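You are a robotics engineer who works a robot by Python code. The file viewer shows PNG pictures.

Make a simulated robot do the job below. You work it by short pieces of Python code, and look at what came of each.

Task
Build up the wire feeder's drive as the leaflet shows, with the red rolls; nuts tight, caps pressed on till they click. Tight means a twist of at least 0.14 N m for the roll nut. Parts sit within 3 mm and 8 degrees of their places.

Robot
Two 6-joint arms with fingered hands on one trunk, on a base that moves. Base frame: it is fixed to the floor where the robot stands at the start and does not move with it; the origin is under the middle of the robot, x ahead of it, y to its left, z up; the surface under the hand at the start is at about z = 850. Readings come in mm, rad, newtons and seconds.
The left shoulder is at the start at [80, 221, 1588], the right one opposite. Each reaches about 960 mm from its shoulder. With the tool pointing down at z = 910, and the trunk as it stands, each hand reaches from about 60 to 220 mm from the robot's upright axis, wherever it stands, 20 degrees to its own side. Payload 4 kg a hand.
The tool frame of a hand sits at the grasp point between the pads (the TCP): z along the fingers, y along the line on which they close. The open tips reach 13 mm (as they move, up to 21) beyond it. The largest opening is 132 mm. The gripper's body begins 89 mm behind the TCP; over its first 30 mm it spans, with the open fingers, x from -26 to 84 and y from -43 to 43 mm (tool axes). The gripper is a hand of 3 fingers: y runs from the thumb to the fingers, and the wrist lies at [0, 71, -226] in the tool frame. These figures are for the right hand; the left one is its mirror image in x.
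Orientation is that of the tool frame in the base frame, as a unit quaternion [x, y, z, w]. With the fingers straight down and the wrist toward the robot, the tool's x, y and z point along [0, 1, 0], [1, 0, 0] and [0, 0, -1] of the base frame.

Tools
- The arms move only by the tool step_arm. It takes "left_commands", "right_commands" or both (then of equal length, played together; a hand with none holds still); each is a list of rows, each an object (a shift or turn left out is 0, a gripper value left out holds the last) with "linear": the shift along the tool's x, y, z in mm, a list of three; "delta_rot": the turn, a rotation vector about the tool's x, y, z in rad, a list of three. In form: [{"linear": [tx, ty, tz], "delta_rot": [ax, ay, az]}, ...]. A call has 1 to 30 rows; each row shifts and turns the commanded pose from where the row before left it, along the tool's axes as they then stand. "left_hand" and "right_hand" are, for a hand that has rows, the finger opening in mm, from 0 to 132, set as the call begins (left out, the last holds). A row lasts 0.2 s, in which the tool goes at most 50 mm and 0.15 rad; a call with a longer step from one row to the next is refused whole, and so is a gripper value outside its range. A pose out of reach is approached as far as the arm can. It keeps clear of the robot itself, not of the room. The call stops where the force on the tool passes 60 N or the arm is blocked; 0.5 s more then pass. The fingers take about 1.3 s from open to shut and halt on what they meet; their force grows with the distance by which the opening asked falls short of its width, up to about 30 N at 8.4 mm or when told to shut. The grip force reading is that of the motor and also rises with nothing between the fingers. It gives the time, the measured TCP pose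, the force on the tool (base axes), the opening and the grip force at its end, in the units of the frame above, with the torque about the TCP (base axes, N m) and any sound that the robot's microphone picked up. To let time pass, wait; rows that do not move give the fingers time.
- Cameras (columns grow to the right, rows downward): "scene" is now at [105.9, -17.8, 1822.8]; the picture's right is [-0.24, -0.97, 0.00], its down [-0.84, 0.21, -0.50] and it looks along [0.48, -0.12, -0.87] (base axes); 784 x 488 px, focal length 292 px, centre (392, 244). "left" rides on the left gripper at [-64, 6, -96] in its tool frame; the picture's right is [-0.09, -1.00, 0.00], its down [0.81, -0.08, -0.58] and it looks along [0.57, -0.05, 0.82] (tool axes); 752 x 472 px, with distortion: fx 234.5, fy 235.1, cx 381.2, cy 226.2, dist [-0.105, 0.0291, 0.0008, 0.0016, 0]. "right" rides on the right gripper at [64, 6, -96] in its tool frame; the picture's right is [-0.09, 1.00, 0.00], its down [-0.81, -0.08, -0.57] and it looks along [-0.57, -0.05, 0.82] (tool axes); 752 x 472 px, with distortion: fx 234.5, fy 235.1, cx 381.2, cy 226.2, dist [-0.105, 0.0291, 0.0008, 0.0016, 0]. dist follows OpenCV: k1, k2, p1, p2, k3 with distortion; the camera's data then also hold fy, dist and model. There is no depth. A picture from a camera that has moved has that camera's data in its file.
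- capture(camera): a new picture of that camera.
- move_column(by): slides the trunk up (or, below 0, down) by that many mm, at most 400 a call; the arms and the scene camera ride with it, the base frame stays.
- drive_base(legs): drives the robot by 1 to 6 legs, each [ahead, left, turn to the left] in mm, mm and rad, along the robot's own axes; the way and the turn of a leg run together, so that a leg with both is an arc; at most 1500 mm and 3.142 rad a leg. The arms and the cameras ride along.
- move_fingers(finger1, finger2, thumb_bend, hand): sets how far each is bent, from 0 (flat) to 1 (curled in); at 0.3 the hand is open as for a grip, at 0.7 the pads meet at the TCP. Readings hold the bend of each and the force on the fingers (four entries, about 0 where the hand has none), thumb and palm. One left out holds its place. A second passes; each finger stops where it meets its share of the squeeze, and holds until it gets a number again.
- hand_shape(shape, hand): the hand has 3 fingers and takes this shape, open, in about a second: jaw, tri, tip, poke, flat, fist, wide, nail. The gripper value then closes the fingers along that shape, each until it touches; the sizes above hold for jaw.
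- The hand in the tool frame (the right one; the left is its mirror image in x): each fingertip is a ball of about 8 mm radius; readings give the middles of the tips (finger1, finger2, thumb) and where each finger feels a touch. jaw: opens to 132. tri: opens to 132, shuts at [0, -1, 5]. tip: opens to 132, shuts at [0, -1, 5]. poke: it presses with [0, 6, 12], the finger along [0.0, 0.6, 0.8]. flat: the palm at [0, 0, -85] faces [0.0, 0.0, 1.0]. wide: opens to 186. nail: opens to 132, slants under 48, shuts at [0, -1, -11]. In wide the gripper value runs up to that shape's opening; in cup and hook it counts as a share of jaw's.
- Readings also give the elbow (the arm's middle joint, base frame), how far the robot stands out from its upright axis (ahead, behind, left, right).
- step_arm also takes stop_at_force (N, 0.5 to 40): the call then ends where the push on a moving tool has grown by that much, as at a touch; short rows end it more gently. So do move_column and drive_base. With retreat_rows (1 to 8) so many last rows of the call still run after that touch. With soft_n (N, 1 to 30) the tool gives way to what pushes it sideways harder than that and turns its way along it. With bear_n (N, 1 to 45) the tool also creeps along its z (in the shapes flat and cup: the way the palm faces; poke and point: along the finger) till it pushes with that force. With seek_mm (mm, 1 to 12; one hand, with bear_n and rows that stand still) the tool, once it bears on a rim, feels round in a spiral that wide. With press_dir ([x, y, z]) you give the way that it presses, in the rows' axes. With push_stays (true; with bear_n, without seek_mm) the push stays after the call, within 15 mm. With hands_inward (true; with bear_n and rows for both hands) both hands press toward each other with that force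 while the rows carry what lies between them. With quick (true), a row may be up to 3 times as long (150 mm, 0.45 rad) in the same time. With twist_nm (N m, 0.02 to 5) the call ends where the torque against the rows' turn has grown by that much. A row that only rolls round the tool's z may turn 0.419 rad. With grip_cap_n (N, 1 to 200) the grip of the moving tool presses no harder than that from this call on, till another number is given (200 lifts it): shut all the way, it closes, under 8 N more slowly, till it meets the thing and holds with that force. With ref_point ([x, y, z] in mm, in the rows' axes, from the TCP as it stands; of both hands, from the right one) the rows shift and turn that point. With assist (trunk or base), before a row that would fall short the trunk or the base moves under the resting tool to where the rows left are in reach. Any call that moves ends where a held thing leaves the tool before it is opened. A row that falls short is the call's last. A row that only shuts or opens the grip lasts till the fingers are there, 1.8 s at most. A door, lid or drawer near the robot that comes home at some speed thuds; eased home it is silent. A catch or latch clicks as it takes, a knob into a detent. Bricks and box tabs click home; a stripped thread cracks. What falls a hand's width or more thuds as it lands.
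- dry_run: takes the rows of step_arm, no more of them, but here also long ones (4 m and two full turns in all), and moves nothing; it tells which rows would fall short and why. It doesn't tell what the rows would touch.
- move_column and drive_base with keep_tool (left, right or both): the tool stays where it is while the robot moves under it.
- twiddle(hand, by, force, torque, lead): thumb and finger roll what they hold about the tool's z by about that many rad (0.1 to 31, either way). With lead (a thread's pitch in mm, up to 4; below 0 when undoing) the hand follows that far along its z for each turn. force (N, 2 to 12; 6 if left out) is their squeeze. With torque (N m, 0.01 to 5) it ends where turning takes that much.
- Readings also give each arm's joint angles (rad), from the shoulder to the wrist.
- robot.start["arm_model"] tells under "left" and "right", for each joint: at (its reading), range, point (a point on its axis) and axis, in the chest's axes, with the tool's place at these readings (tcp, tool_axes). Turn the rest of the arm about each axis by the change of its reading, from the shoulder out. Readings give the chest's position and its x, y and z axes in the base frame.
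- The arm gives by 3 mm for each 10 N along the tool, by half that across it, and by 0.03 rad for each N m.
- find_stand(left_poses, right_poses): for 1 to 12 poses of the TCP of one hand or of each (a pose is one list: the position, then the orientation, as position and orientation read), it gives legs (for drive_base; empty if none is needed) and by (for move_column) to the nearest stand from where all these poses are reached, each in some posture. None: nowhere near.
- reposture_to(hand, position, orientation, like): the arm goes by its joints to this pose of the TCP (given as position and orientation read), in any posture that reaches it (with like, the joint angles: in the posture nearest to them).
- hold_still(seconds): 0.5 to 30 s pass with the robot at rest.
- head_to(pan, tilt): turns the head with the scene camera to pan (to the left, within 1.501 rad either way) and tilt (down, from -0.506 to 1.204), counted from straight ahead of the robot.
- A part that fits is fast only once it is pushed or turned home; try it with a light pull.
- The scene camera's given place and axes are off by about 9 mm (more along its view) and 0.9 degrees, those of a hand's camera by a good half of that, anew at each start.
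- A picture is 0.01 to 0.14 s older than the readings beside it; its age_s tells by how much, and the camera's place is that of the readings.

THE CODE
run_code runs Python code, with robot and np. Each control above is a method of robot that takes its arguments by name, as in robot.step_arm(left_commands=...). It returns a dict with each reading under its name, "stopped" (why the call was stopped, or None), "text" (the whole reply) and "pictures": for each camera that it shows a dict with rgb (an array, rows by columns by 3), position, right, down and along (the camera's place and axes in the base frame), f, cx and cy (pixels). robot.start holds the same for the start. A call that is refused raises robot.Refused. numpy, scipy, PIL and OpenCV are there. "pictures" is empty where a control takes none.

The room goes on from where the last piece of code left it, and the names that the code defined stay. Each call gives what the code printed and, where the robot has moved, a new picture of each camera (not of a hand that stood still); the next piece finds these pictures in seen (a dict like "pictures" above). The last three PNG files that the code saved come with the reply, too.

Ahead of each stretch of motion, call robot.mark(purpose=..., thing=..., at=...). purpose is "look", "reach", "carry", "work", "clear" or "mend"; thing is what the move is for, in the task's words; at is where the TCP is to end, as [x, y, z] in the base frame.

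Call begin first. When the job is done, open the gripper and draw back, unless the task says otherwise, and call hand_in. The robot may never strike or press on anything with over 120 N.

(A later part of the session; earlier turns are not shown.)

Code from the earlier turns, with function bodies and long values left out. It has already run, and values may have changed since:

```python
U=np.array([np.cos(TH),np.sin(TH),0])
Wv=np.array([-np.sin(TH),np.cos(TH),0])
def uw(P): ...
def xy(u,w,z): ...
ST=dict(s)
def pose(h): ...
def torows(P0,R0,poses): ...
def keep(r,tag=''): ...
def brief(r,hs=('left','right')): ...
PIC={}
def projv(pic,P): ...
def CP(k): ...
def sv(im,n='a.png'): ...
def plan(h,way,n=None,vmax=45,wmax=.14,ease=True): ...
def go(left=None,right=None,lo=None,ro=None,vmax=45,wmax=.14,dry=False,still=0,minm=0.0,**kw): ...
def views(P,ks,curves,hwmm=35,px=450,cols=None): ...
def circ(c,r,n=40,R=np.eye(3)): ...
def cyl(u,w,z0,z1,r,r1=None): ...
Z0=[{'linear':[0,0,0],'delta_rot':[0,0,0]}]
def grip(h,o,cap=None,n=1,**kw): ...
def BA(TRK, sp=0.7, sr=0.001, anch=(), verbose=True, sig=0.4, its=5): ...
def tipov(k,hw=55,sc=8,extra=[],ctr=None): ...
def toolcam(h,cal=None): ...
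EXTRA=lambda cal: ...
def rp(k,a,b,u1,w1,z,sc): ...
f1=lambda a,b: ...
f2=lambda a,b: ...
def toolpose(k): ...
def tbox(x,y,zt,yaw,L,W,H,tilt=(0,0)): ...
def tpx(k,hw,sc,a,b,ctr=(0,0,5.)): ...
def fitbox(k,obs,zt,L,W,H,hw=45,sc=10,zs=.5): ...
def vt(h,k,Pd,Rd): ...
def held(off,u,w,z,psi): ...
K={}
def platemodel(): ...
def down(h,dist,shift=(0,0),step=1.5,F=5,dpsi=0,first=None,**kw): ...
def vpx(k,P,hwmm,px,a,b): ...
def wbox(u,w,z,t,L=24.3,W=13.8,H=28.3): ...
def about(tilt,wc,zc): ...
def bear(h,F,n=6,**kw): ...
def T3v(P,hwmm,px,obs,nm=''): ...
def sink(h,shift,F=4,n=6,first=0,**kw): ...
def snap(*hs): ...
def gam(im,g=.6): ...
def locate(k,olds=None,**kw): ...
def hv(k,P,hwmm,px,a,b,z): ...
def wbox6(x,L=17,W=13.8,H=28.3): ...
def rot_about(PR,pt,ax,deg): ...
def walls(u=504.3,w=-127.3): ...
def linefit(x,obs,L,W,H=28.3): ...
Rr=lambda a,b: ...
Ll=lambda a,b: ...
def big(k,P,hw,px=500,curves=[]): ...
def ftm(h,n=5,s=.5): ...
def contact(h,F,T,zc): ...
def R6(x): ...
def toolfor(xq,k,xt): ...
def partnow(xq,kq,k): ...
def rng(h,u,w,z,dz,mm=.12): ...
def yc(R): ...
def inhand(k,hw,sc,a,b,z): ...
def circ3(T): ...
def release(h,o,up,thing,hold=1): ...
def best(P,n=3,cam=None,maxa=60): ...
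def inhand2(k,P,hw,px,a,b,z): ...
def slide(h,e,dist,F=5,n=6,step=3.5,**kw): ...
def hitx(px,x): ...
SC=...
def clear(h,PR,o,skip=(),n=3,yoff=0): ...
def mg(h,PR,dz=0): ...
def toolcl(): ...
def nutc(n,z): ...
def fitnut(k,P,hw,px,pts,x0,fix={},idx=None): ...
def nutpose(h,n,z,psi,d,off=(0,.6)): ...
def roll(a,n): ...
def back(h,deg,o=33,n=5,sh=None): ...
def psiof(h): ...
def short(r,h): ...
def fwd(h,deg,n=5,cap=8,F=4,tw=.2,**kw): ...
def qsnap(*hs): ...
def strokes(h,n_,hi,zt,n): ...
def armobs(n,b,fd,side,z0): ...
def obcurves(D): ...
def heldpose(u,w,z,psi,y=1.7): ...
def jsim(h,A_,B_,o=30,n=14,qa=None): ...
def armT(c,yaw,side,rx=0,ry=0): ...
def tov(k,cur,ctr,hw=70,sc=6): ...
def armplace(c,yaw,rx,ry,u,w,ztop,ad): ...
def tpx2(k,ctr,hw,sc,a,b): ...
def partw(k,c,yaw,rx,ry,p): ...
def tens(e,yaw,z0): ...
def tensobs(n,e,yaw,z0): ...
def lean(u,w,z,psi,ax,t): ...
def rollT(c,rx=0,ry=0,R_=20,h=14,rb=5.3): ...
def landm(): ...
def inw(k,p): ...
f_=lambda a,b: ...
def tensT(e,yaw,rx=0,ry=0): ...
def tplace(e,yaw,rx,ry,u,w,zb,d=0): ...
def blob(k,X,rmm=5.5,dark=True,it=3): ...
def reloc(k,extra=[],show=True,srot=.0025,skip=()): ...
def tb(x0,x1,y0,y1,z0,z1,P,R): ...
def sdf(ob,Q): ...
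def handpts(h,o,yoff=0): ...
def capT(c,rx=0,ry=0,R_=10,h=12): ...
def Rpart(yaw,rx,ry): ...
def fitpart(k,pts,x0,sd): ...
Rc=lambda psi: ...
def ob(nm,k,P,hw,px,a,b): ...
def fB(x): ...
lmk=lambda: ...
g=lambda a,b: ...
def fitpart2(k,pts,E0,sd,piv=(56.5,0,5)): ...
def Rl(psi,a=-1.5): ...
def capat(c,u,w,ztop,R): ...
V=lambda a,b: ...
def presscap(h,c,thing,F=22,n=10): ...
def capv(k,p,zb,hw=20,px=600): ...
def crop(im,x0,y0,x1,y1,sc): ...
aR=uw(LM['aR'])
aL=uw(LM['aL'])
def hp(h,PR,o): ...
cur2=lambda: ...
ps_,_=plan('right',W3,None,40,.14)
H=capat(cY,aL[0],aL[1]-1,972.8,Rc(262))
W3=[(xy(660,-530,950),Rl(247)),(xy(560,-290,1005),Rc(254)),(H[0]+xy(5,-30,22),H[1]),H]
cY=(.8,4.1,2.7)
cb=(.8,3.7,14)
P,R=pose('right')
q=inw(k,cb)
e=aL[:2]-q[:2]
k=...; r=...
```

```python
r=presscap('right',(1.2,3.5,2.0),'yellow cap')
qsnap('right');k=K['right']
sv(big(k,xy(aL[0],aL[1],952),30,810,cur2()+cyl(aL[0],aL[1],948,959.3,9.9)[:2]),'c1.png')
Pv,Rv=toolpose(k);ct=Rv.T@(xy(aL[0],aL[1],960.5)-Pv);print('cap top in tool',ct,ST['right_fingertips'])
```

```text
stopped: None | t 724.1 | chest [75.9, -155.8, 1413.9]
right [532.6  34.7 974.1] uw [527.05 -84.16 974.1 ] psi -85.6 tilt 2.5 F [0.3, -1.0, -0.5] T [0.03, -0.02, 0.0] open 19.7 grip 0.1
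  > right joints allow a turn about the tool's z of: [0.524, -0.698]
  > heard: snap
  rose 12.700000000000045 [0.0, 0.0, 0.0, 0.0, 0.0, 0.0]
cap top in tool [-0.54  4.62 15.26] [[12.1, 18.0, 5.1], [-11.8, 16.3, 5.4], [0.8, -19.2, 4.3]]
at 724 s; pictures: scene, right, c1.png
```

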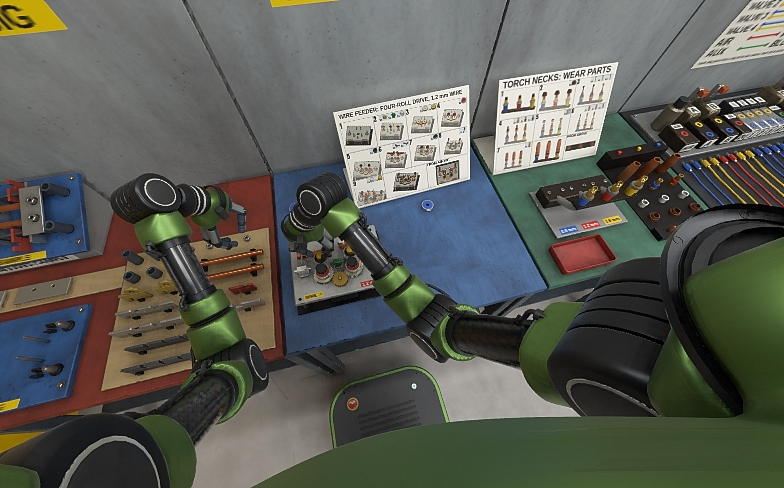

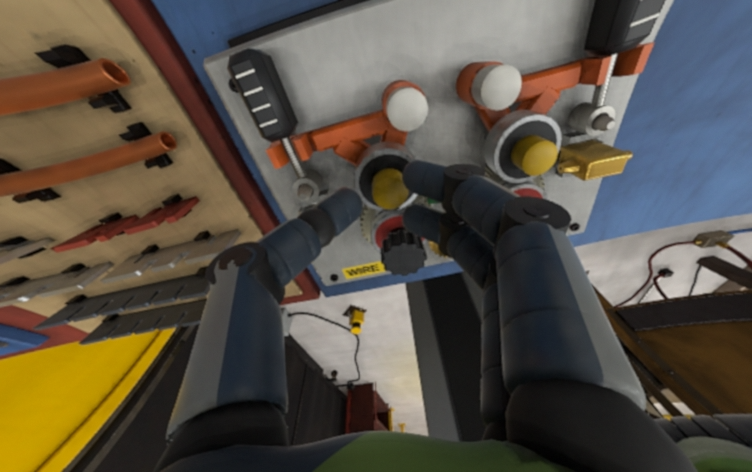

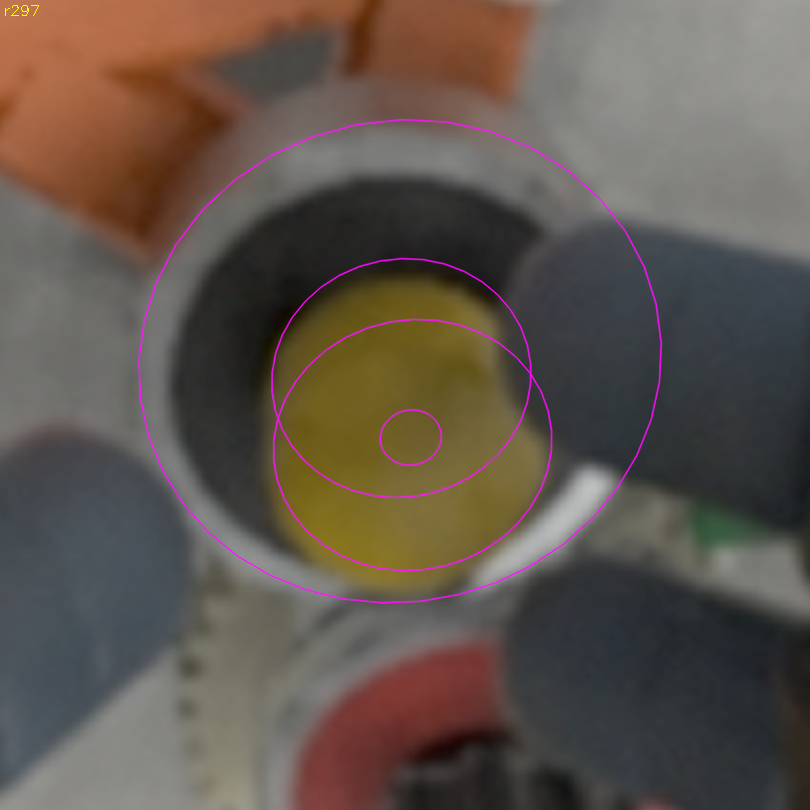

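```python
P,R=pose('right');robot.mark(purpose='work',thing='yellow cap',at=(P-[0,0,4]).tolist())
rows=[{'linear':[-.8,.3,-.5],'delta_rot':[0,0,0]}]+Z0*11
r=keep(robot.step_arm(right_commands=rows,bear_n=20,soft_n=1.5,grip_cap_n=30,right_hand=0));brief(r,('right',));print('sank',P[2]-pose('right')[0][2],r['right_finger forces'],r.get('right_touch'),r['right_fingertips'])
qsnap('right');k=K['right'];print(uw(toolpose(k)[0]),uw(toolpose('r288')[0]))
sv(big(k,xy(aL[0],aL[1],952),30,810,cur2()+cyl(aL[0],aL[1],948,959.3,9.9)[:2]),'c1.png')
```

```text
stopped: None | t 727.4 | chest [72.9, -158.6, 1415.1]
right [530.3  28.2 971.4] uw [523.37 -89.99 971.4 ] psi -85.6 tilt 2.1 F [2.1, -0.9, 19.5] T [0.02, -0.02, 0.02] open 0.0 grip 29.6
  > right joints allow a turn about the tool's z of: [0.524, -0.698]
sank 2.7000000000000455 [0.1, 0.0, 0.0, 0.0, 0.1, 0.0] None [[11.9, -2.3, 1.0], [-12.3, 1.1, 1.3], [0.0, 0.7, -1.1]]
[522.38 -89.75 971.52] [ 524.56 -162.16  968.94]
at 727 s; pictures: scene, right, c1.png
```

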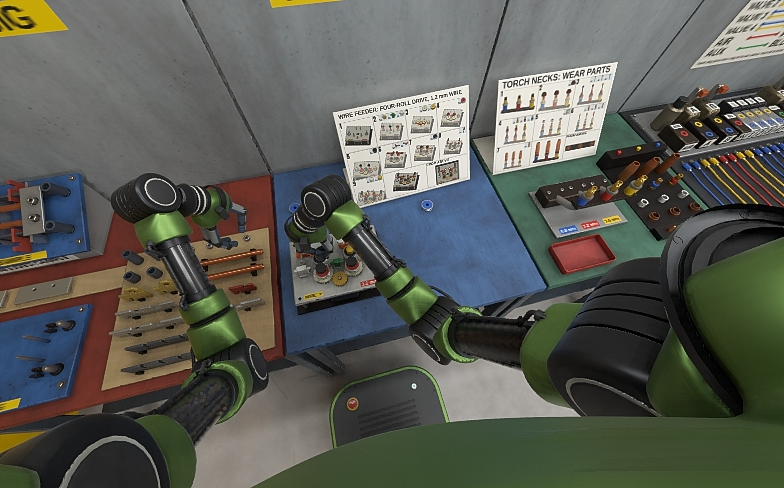

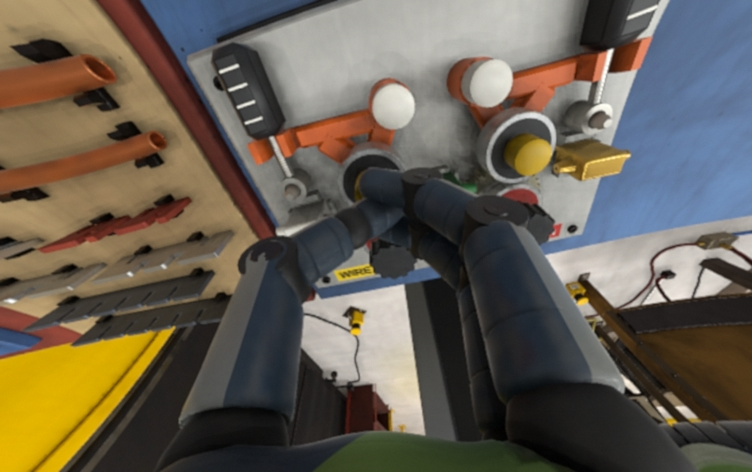

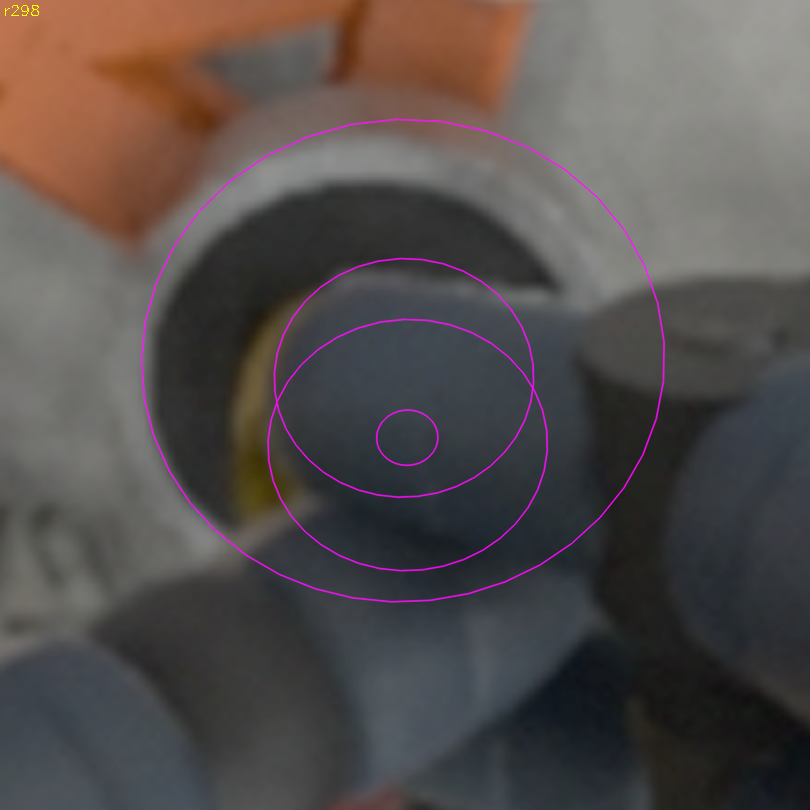

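```python
P,R=pose('right');robot.mark(purpose='clear',thing='yellow cap',at=xy(545,-150,1015).tolist())
r=keep(robot.step_arm(right_commands=torows(P,R,[(P+[0,0,z],R) for z in (8,18,32)])));brief(r,('right',))
if 'heard' not in r['text']:
    W4=[(xy(535,-128,1012),Rc(260))]
    print(mg('right',W4[0]))
    r=go(right=W4,ro=90,vmax=18,still=1)
    snap('right');k=K['right']
    sv(big(k,xy(520,-128,945),110,1400,cur2()+cyl(aR[0],aR[1],948,959.3,9.9)[:2]+cyl(aL[0],aL[1],948,959.3,9.9)[:2]),'c1.png')
```

```text
stopped: None | t 728.4 | chest [75.2, -155.0, 1415.0]
right [528.9  27.3 995.2] uw [521.8  -90.56 995.2 ] psi -85.5 tilt 2.5 F [-0.1, -0.7, 0.0] T [0.0, 0.02, 0.02] open 0.0 grip 29.9
  > right joints allow a turn about the tool's z of: [0.524, -0.698]
0.26
stopped: None | t 729.6 | chest [75.3, -155.3, 1415.1]
right [ 550.5   -5.7 1010.6] uw [ 535.56 -127.52 1010.6 ] psi -87.0 tilt 2.5 F [0.4, 0.2, -0.1] T [0.0, -0.01, 0.02] open 89.8 grip 0.0
  > right joints allow a turn about the tool's z of: [0.698, -0.524]
r299 n 158 med 0.17 corr [-0.44 -1.42 -0.65] sd [0.17 0.25 0.24] | tool [ 534.28 -127.24 1011.33] psi 260.1 z-axis [-0.13 -2.58]
at 730 s; pictures: scene, right, c1.png
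```

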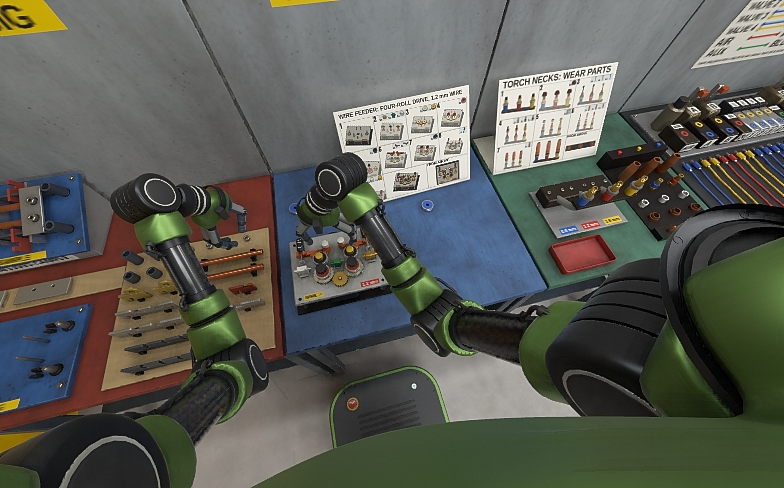

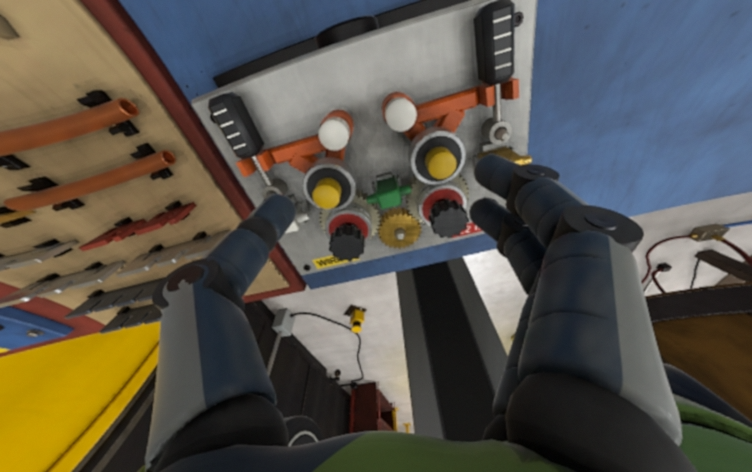

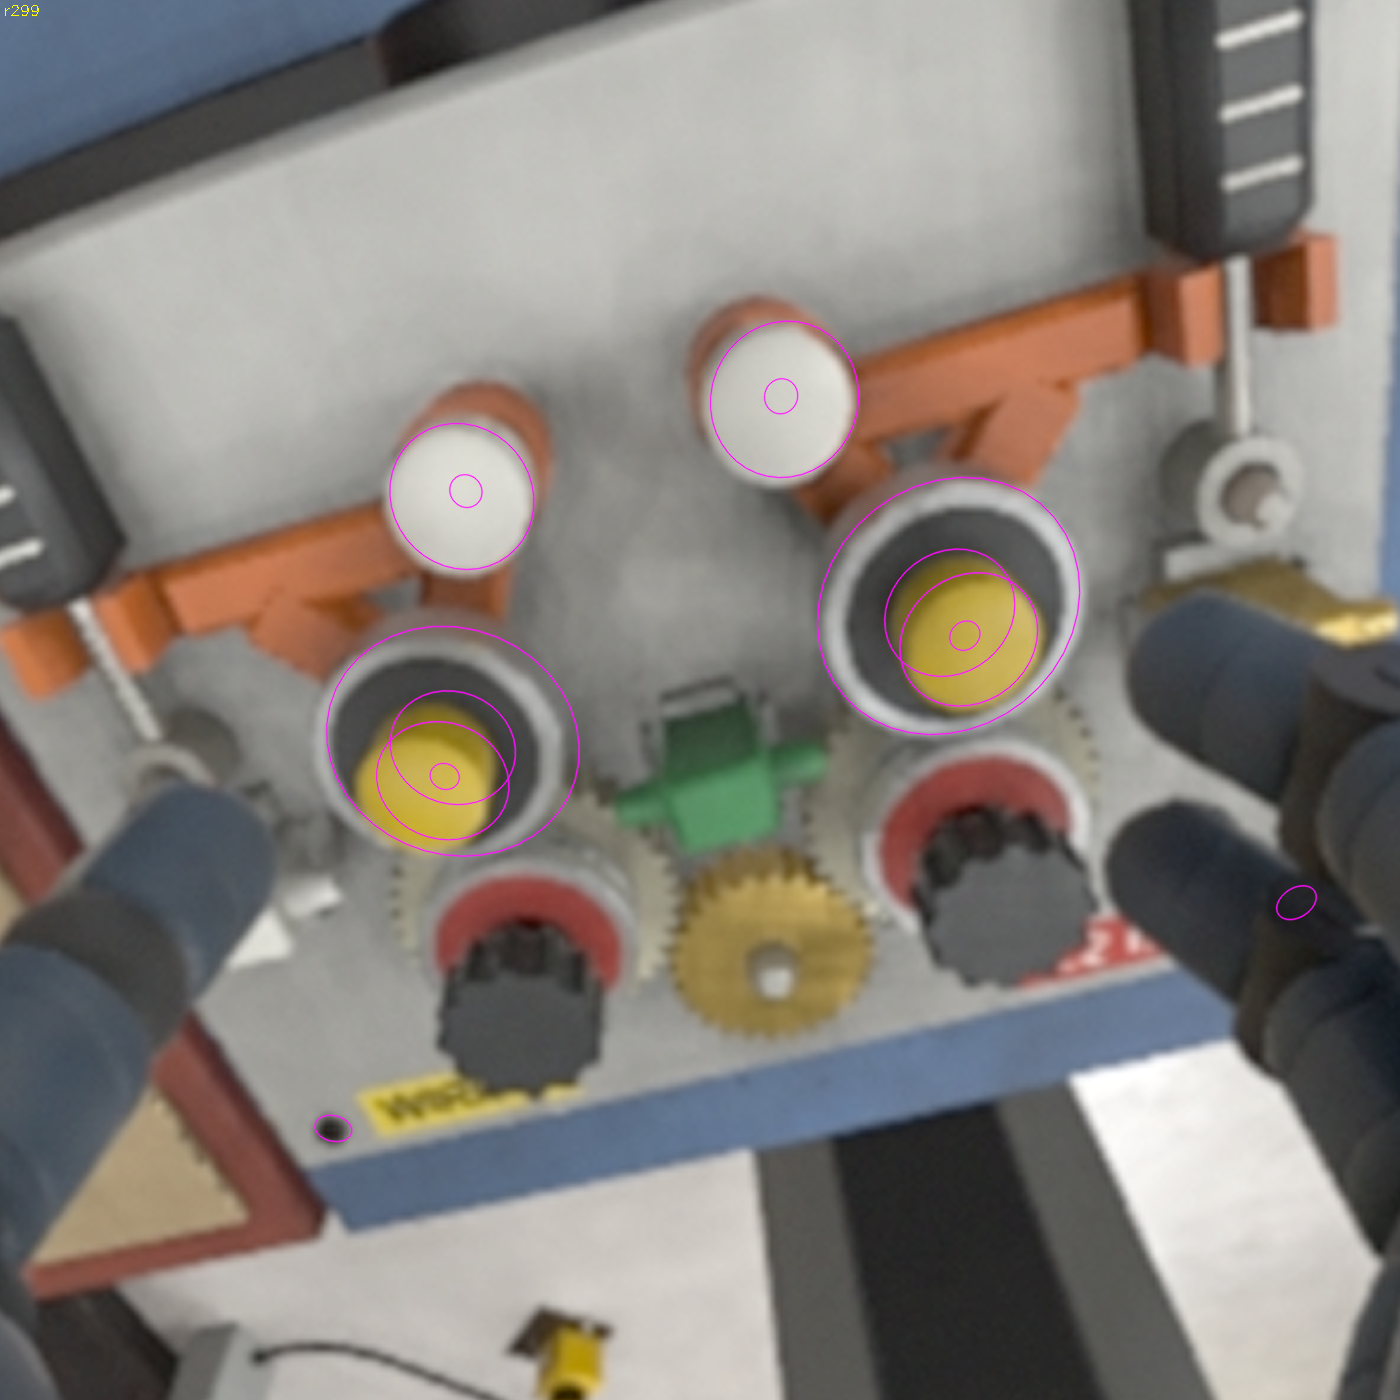

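```python
k=K['right']
for n in ('shL','shR','shP','tpinL','tpinR','Lax','Rax','Lpi','Lpo','Rpi','Rpo','Lbar','Rbar','tLh','tRh','tLr','tRr','redL','redR'):print(n,SC[n])
# top-down rectified view at given height
def rect(k,z,u0,u1,w0,w1,sc=6):
    import cv2
    p=CP(k);us=np.arange(u1,u0,-1/sc);ws=np.arange(w1,w0,-1/sc);Ug,Wg=np.meshgrid(us,ws,indexing='ij')
    X=Ug.reshape(-1,1)*U+Wg.reshape(-1,1)*Wv;X=X+np.array([0,0,z]) if X.shape[1]==3 else np.c_[X,np.full(len(X),z)]
    uv=projv(p,X).reshape(len(us),len(ws),2).astype(np.float32)
    return gam(cv2.remap(PIC[k]['rgb'],uv[...,0],uv[...,1],cv2.INTER_CUBIC),.7)
def grid(im,u0,u1,w0,w1,sc=6,st=10):
    import cv2
    im=np.ascontiguousarray(im).copy()
    for u in range(int(np.ceil(u0/st))*st,int(u1),st):
        y=int((u1-u)*sc);cv2.line(im,(0,y),(12,y),(255,0,255),1);cv2.putText(im,str(u),(14,y+4),0,.4,(255,0,255),1)
    for w in range(int(np.ceil(w0/st))*st,int(w1),st):
        x=int((w1-w)*sc);cv2.line(im,(x,0),(x,12),(255,0,255),1);cv2.putText(im,str(w),(x-16,26),0,.4,(255,0,255),1)
    return im
B=(470,640,-250,0)
sv(grid(rect(k,947.5,*B),*B),'c1.png')
sv(grid(rect('r297',947.5,*B),*B),'c2.png')
```

```text
shL ('c', 483.7, -88, 922.3, 956.8, 4.5)
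shR ('c', 483.5, -167.4, 922.3, 956.8, 4.5)
shP ('c', 458.6, -127.8, 922.3, 940.7, 4.5)
tpinL ('c', 528, -36.3, 922.3, 943.5, 3)
tpinR ('c', 527.8, -218.8, 922.3, 943.5, 3)
Lax ('c', 524.5, -88.4, 934, 957.2, 5)
Rax ('c', 524.3, -167.9, 934, 957.2, 5)
Lpi ('b', np.float64(554.1168813614956), np.float64(-44.86051239752876), 922.3, 941.8, 89.7, 4, 12)
Lpo ('b', np.float64(554.213746692377), np.float64(-26.360765990951364), 922.3, 941.8, 89.7, 4, 12)
Rpi ('b', np.float64(554.3282485900575), np.float64(-210.56489066871984), 922.3, 941.8, -89.5, 4, 12)
Rpo ('b', np.float64(554.4896894967774), np.float64(-229.06418624540703), 922.3, 941.8, -89.5, 4, 12)
Lbar ('b', np.float64(554.0252519944459), np.float64(-62.36027251185873), 922.3, 934.3, 89.7, 78, 12)
Rbar ('b', np.float64(554.175534218836), np.float64(-193.06555701509683), 922.3, 934.3, -89.5, 78, 12)
tLh ('b', np.float64(584.9), np.float64(-36.0), 922.3, 944.3, 0, 41, 21)
tRh ('b', np.float64(584.6), np.float64(-219.2), 922.3, 944.3, 0, 41, 21)
tLr ('b', np.float64(550.4), np.float64(-36.0), 930.3, 936.3, 0, 30, 6)
tRr ('b', np.float64(550.1), np.float64(-219.2), 930.3, 936.3, 0, 30, 6)
redL ('c', 483.7, -88, 934, 947.3, 20)
redR ('c', 483.5, -167.4, 934, 947.3, 20)
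at 730 s; pictures: c1.png, c2.png
```

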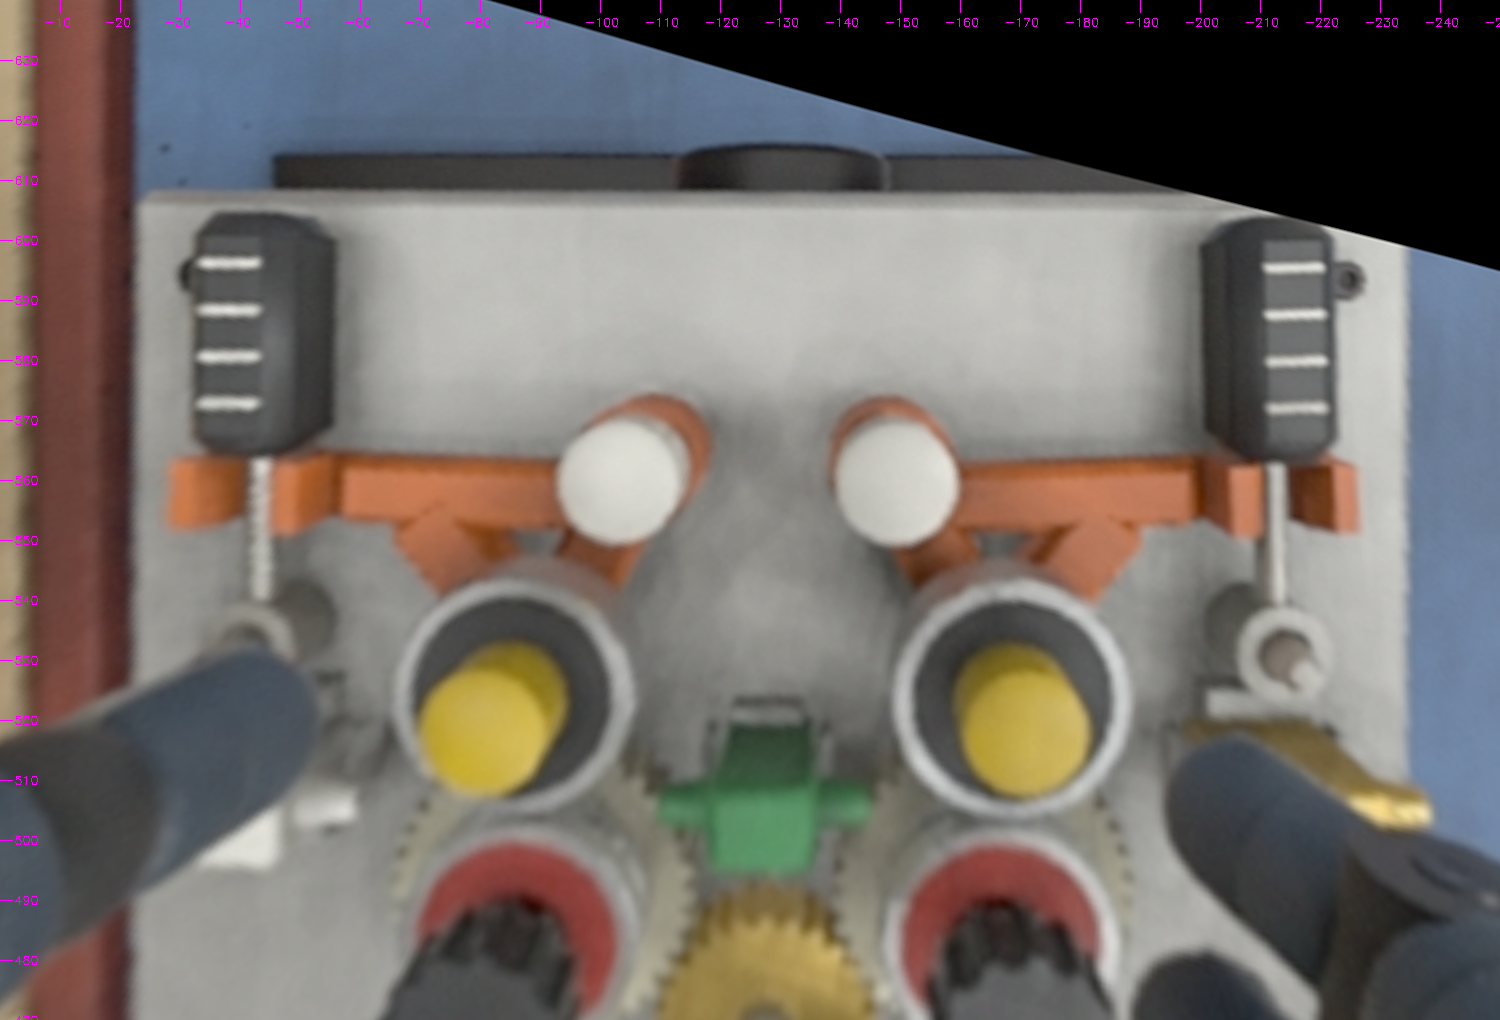

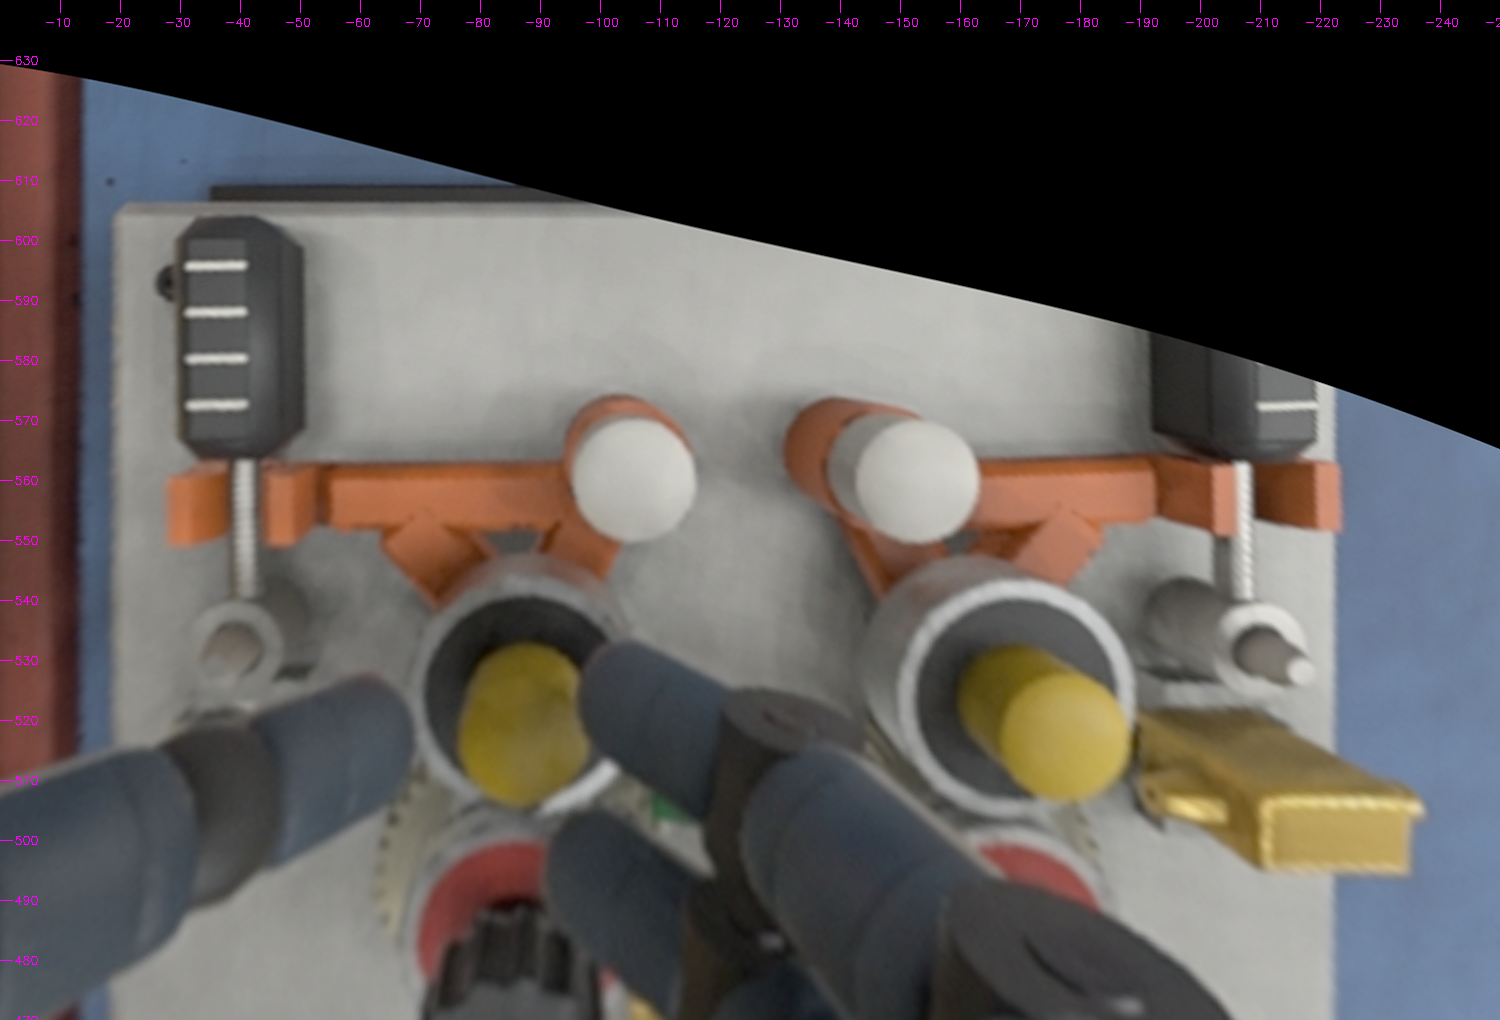

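```python
import cv2
from scipy.optimize import least_squares
from scipy.ndimage import map_coordinates,gaussian_filter
def edgefit(im,B,c0,r0,angs,f,sc=6,sgn=1):
    g=gaussian_filter(f(im.astype(float)),1.5);pts=[]
    for a in np.radians(angs):
        rs=np.arange(r0-2.2,r0+2.2,.05);u=c0[0]+rs*np.cos(a);w=c0[1]+rs*np.sin(a)
        v=map_coordinates(g,[(B[1]-u)*sc,(B[3]-w)*sc],order=1);i=np.argmax(sgn*np.gradient(v));pts.append((u[i],w[i]))
    pts=np.array(pts);s=least_squares(lambda x:np.linalg.norm(pts-x[:2],axis=1)-x[2],[*c0,r0],loss='soft_l1',f_scale=.2)
    return s.x.round(2),np.std(s.fun).round(2)
k=K['right'];B=(440,640,-250,0);im=rect(k,947.4,*B)
lum=lambda a:a.mean(2);red=lambda a:a[...,0]-a[...,1]
print('blackL',edgefit(im,B,(523.9,-85.9),16.5,range(-150,95,5),lum))
print('blackR',edgefit(im,B,(523.8,-168.7),16.5,range(-110,150,5),lum))
print('redL',edgefit(im,B,(483.3,-86.5),16.6,range(-115,90,5),red,sgn=-1))
print('redR',edgefit(im,B,(483,-166.9),16.6,range(-95,110,5),red,sgn=-1))
print('cam',uw(CP(k)['position']))
sv(grid(rect(k,959.7,*B),*B),'c1.png')
sv(crop(seen['scene']['rgb'],280,215,400,320,8),'c2.png')
```

```text
blackL (array([523.91, -85.15,  16.62]), np.float64(0.14))
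blackR (array([ 523.2 , -168.75,   16.71]), np.float64(0.1))
redL (array([482.93, -86.04,  16.4 ]), np.float64(0.2))
redR (array([ 482.49, -166.66,   16.33]), np.float64(0.19))
cam [ 590.68 -138.06 1108.93]
at 730 s; pictures: c1.png, c2.png
```

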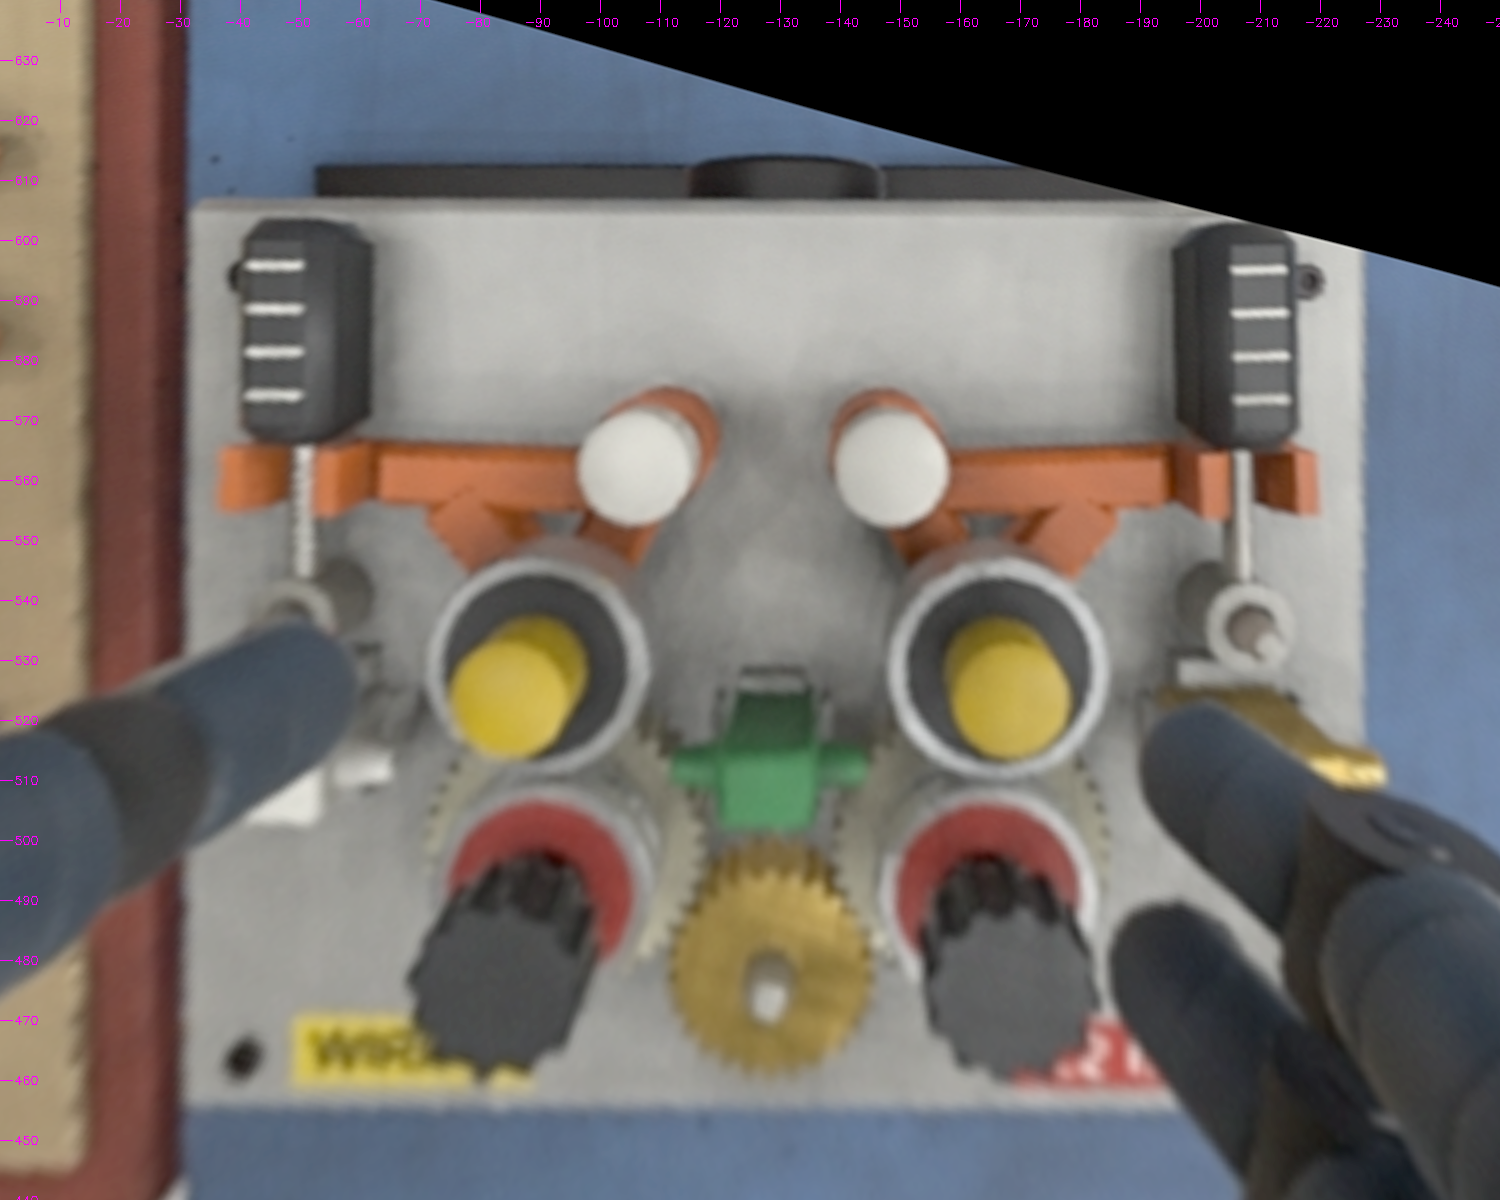

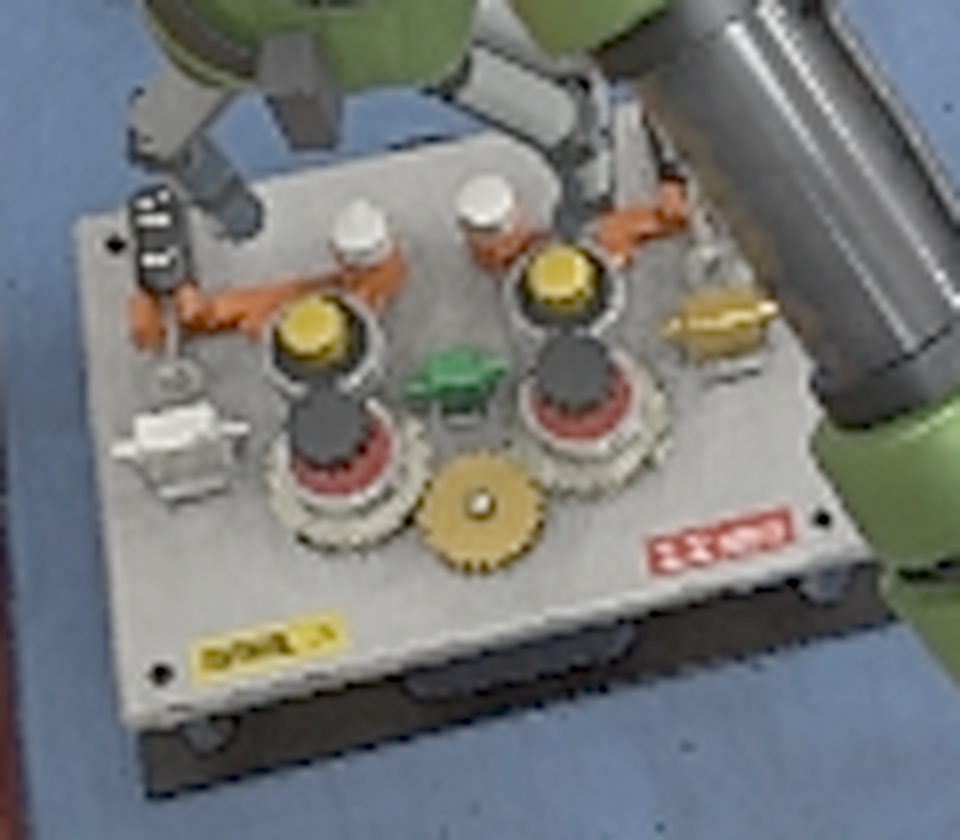

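```python
W5=[(xy(560,-400,1030),Rc(245))]
print(mg('right',W5[0]));go(right=W5,vmax=40,dry=True)
ps_,_=plan('right',W5,None,40,.14);cl=[clear('right',p_,90,n=1)[0] for p_ in ps_];print(cl)
assert min(c_[0] for c_ in cl)>15
robot.mark(purpose='clear',thing="wire feeder's drive",at=W5[0][0].tolist())
r=go(right=W5,vmax=40,minm=.03)
pc=robot.capture(camera='scene')['pictures']['scene']
sv(crop(pc['rgb'],270,160,500,330,6),'c1.png')
```

```text
0.04
right n 9 margins [0.25 0.22 0.18 0.15 0.12 0.09 0.06 0.05 0.04] q7 2.23
every row is in reach
right fingertips at the last pose, as now bent (base frame): [[635.0, -320.0, 1027.0], [611.0, -316.0, 1028.0], [646.0, -214.0, 1025.0]]
[(40.5, 'nutR'), (46.3, 'wR'), (48.0, 'wR'), (60.2, 'yR'), (64.4, 'tRh'), (79.6, 'tRh'), (105.0, 'tRh'), (127.1, 'plate'), (136.6, 'plate')]
stopped: None | t 732.7 | chest [74.7, -158.1, 1414.2]
right [ 633.9 -266.7 1031.9] uw [ 559.06 -400.51 1031.9 ] psi -102.3 tilt 2.3 F [0.5, 0.7, -0.8] T [0.03, -0.01, 0.0] open 89.8 grip 0.0
  > right joints allow a turn about the tool's z of: [0.873, 0.0]
at 733 s; pictures: scene, right, c1.png
```

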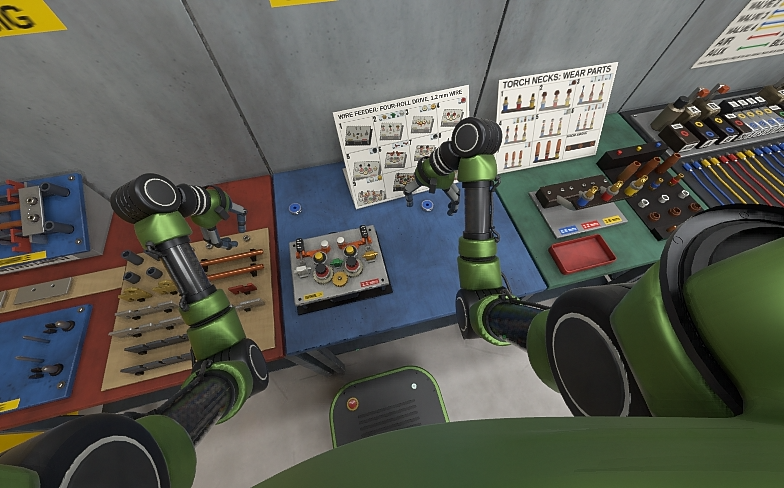

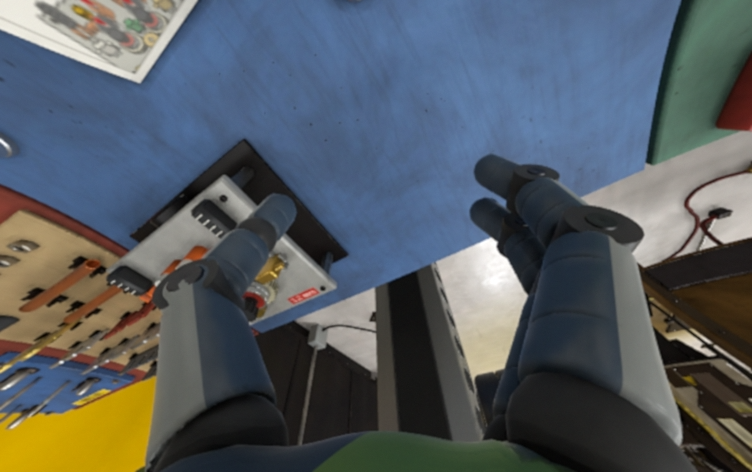

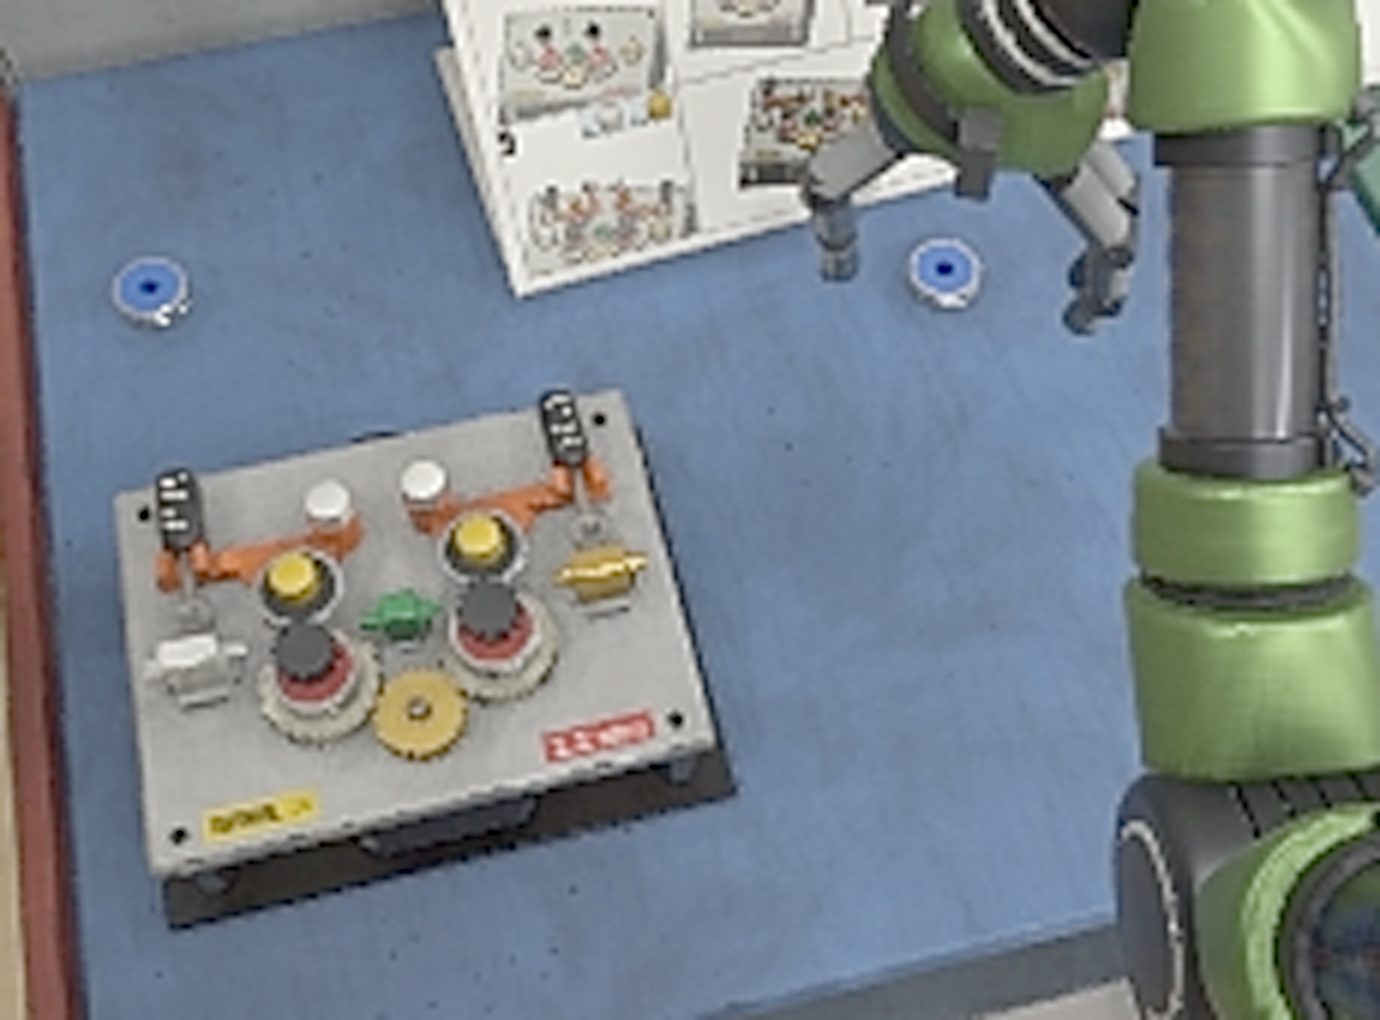

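Request:
hand_in()

```text
Handed in.
```

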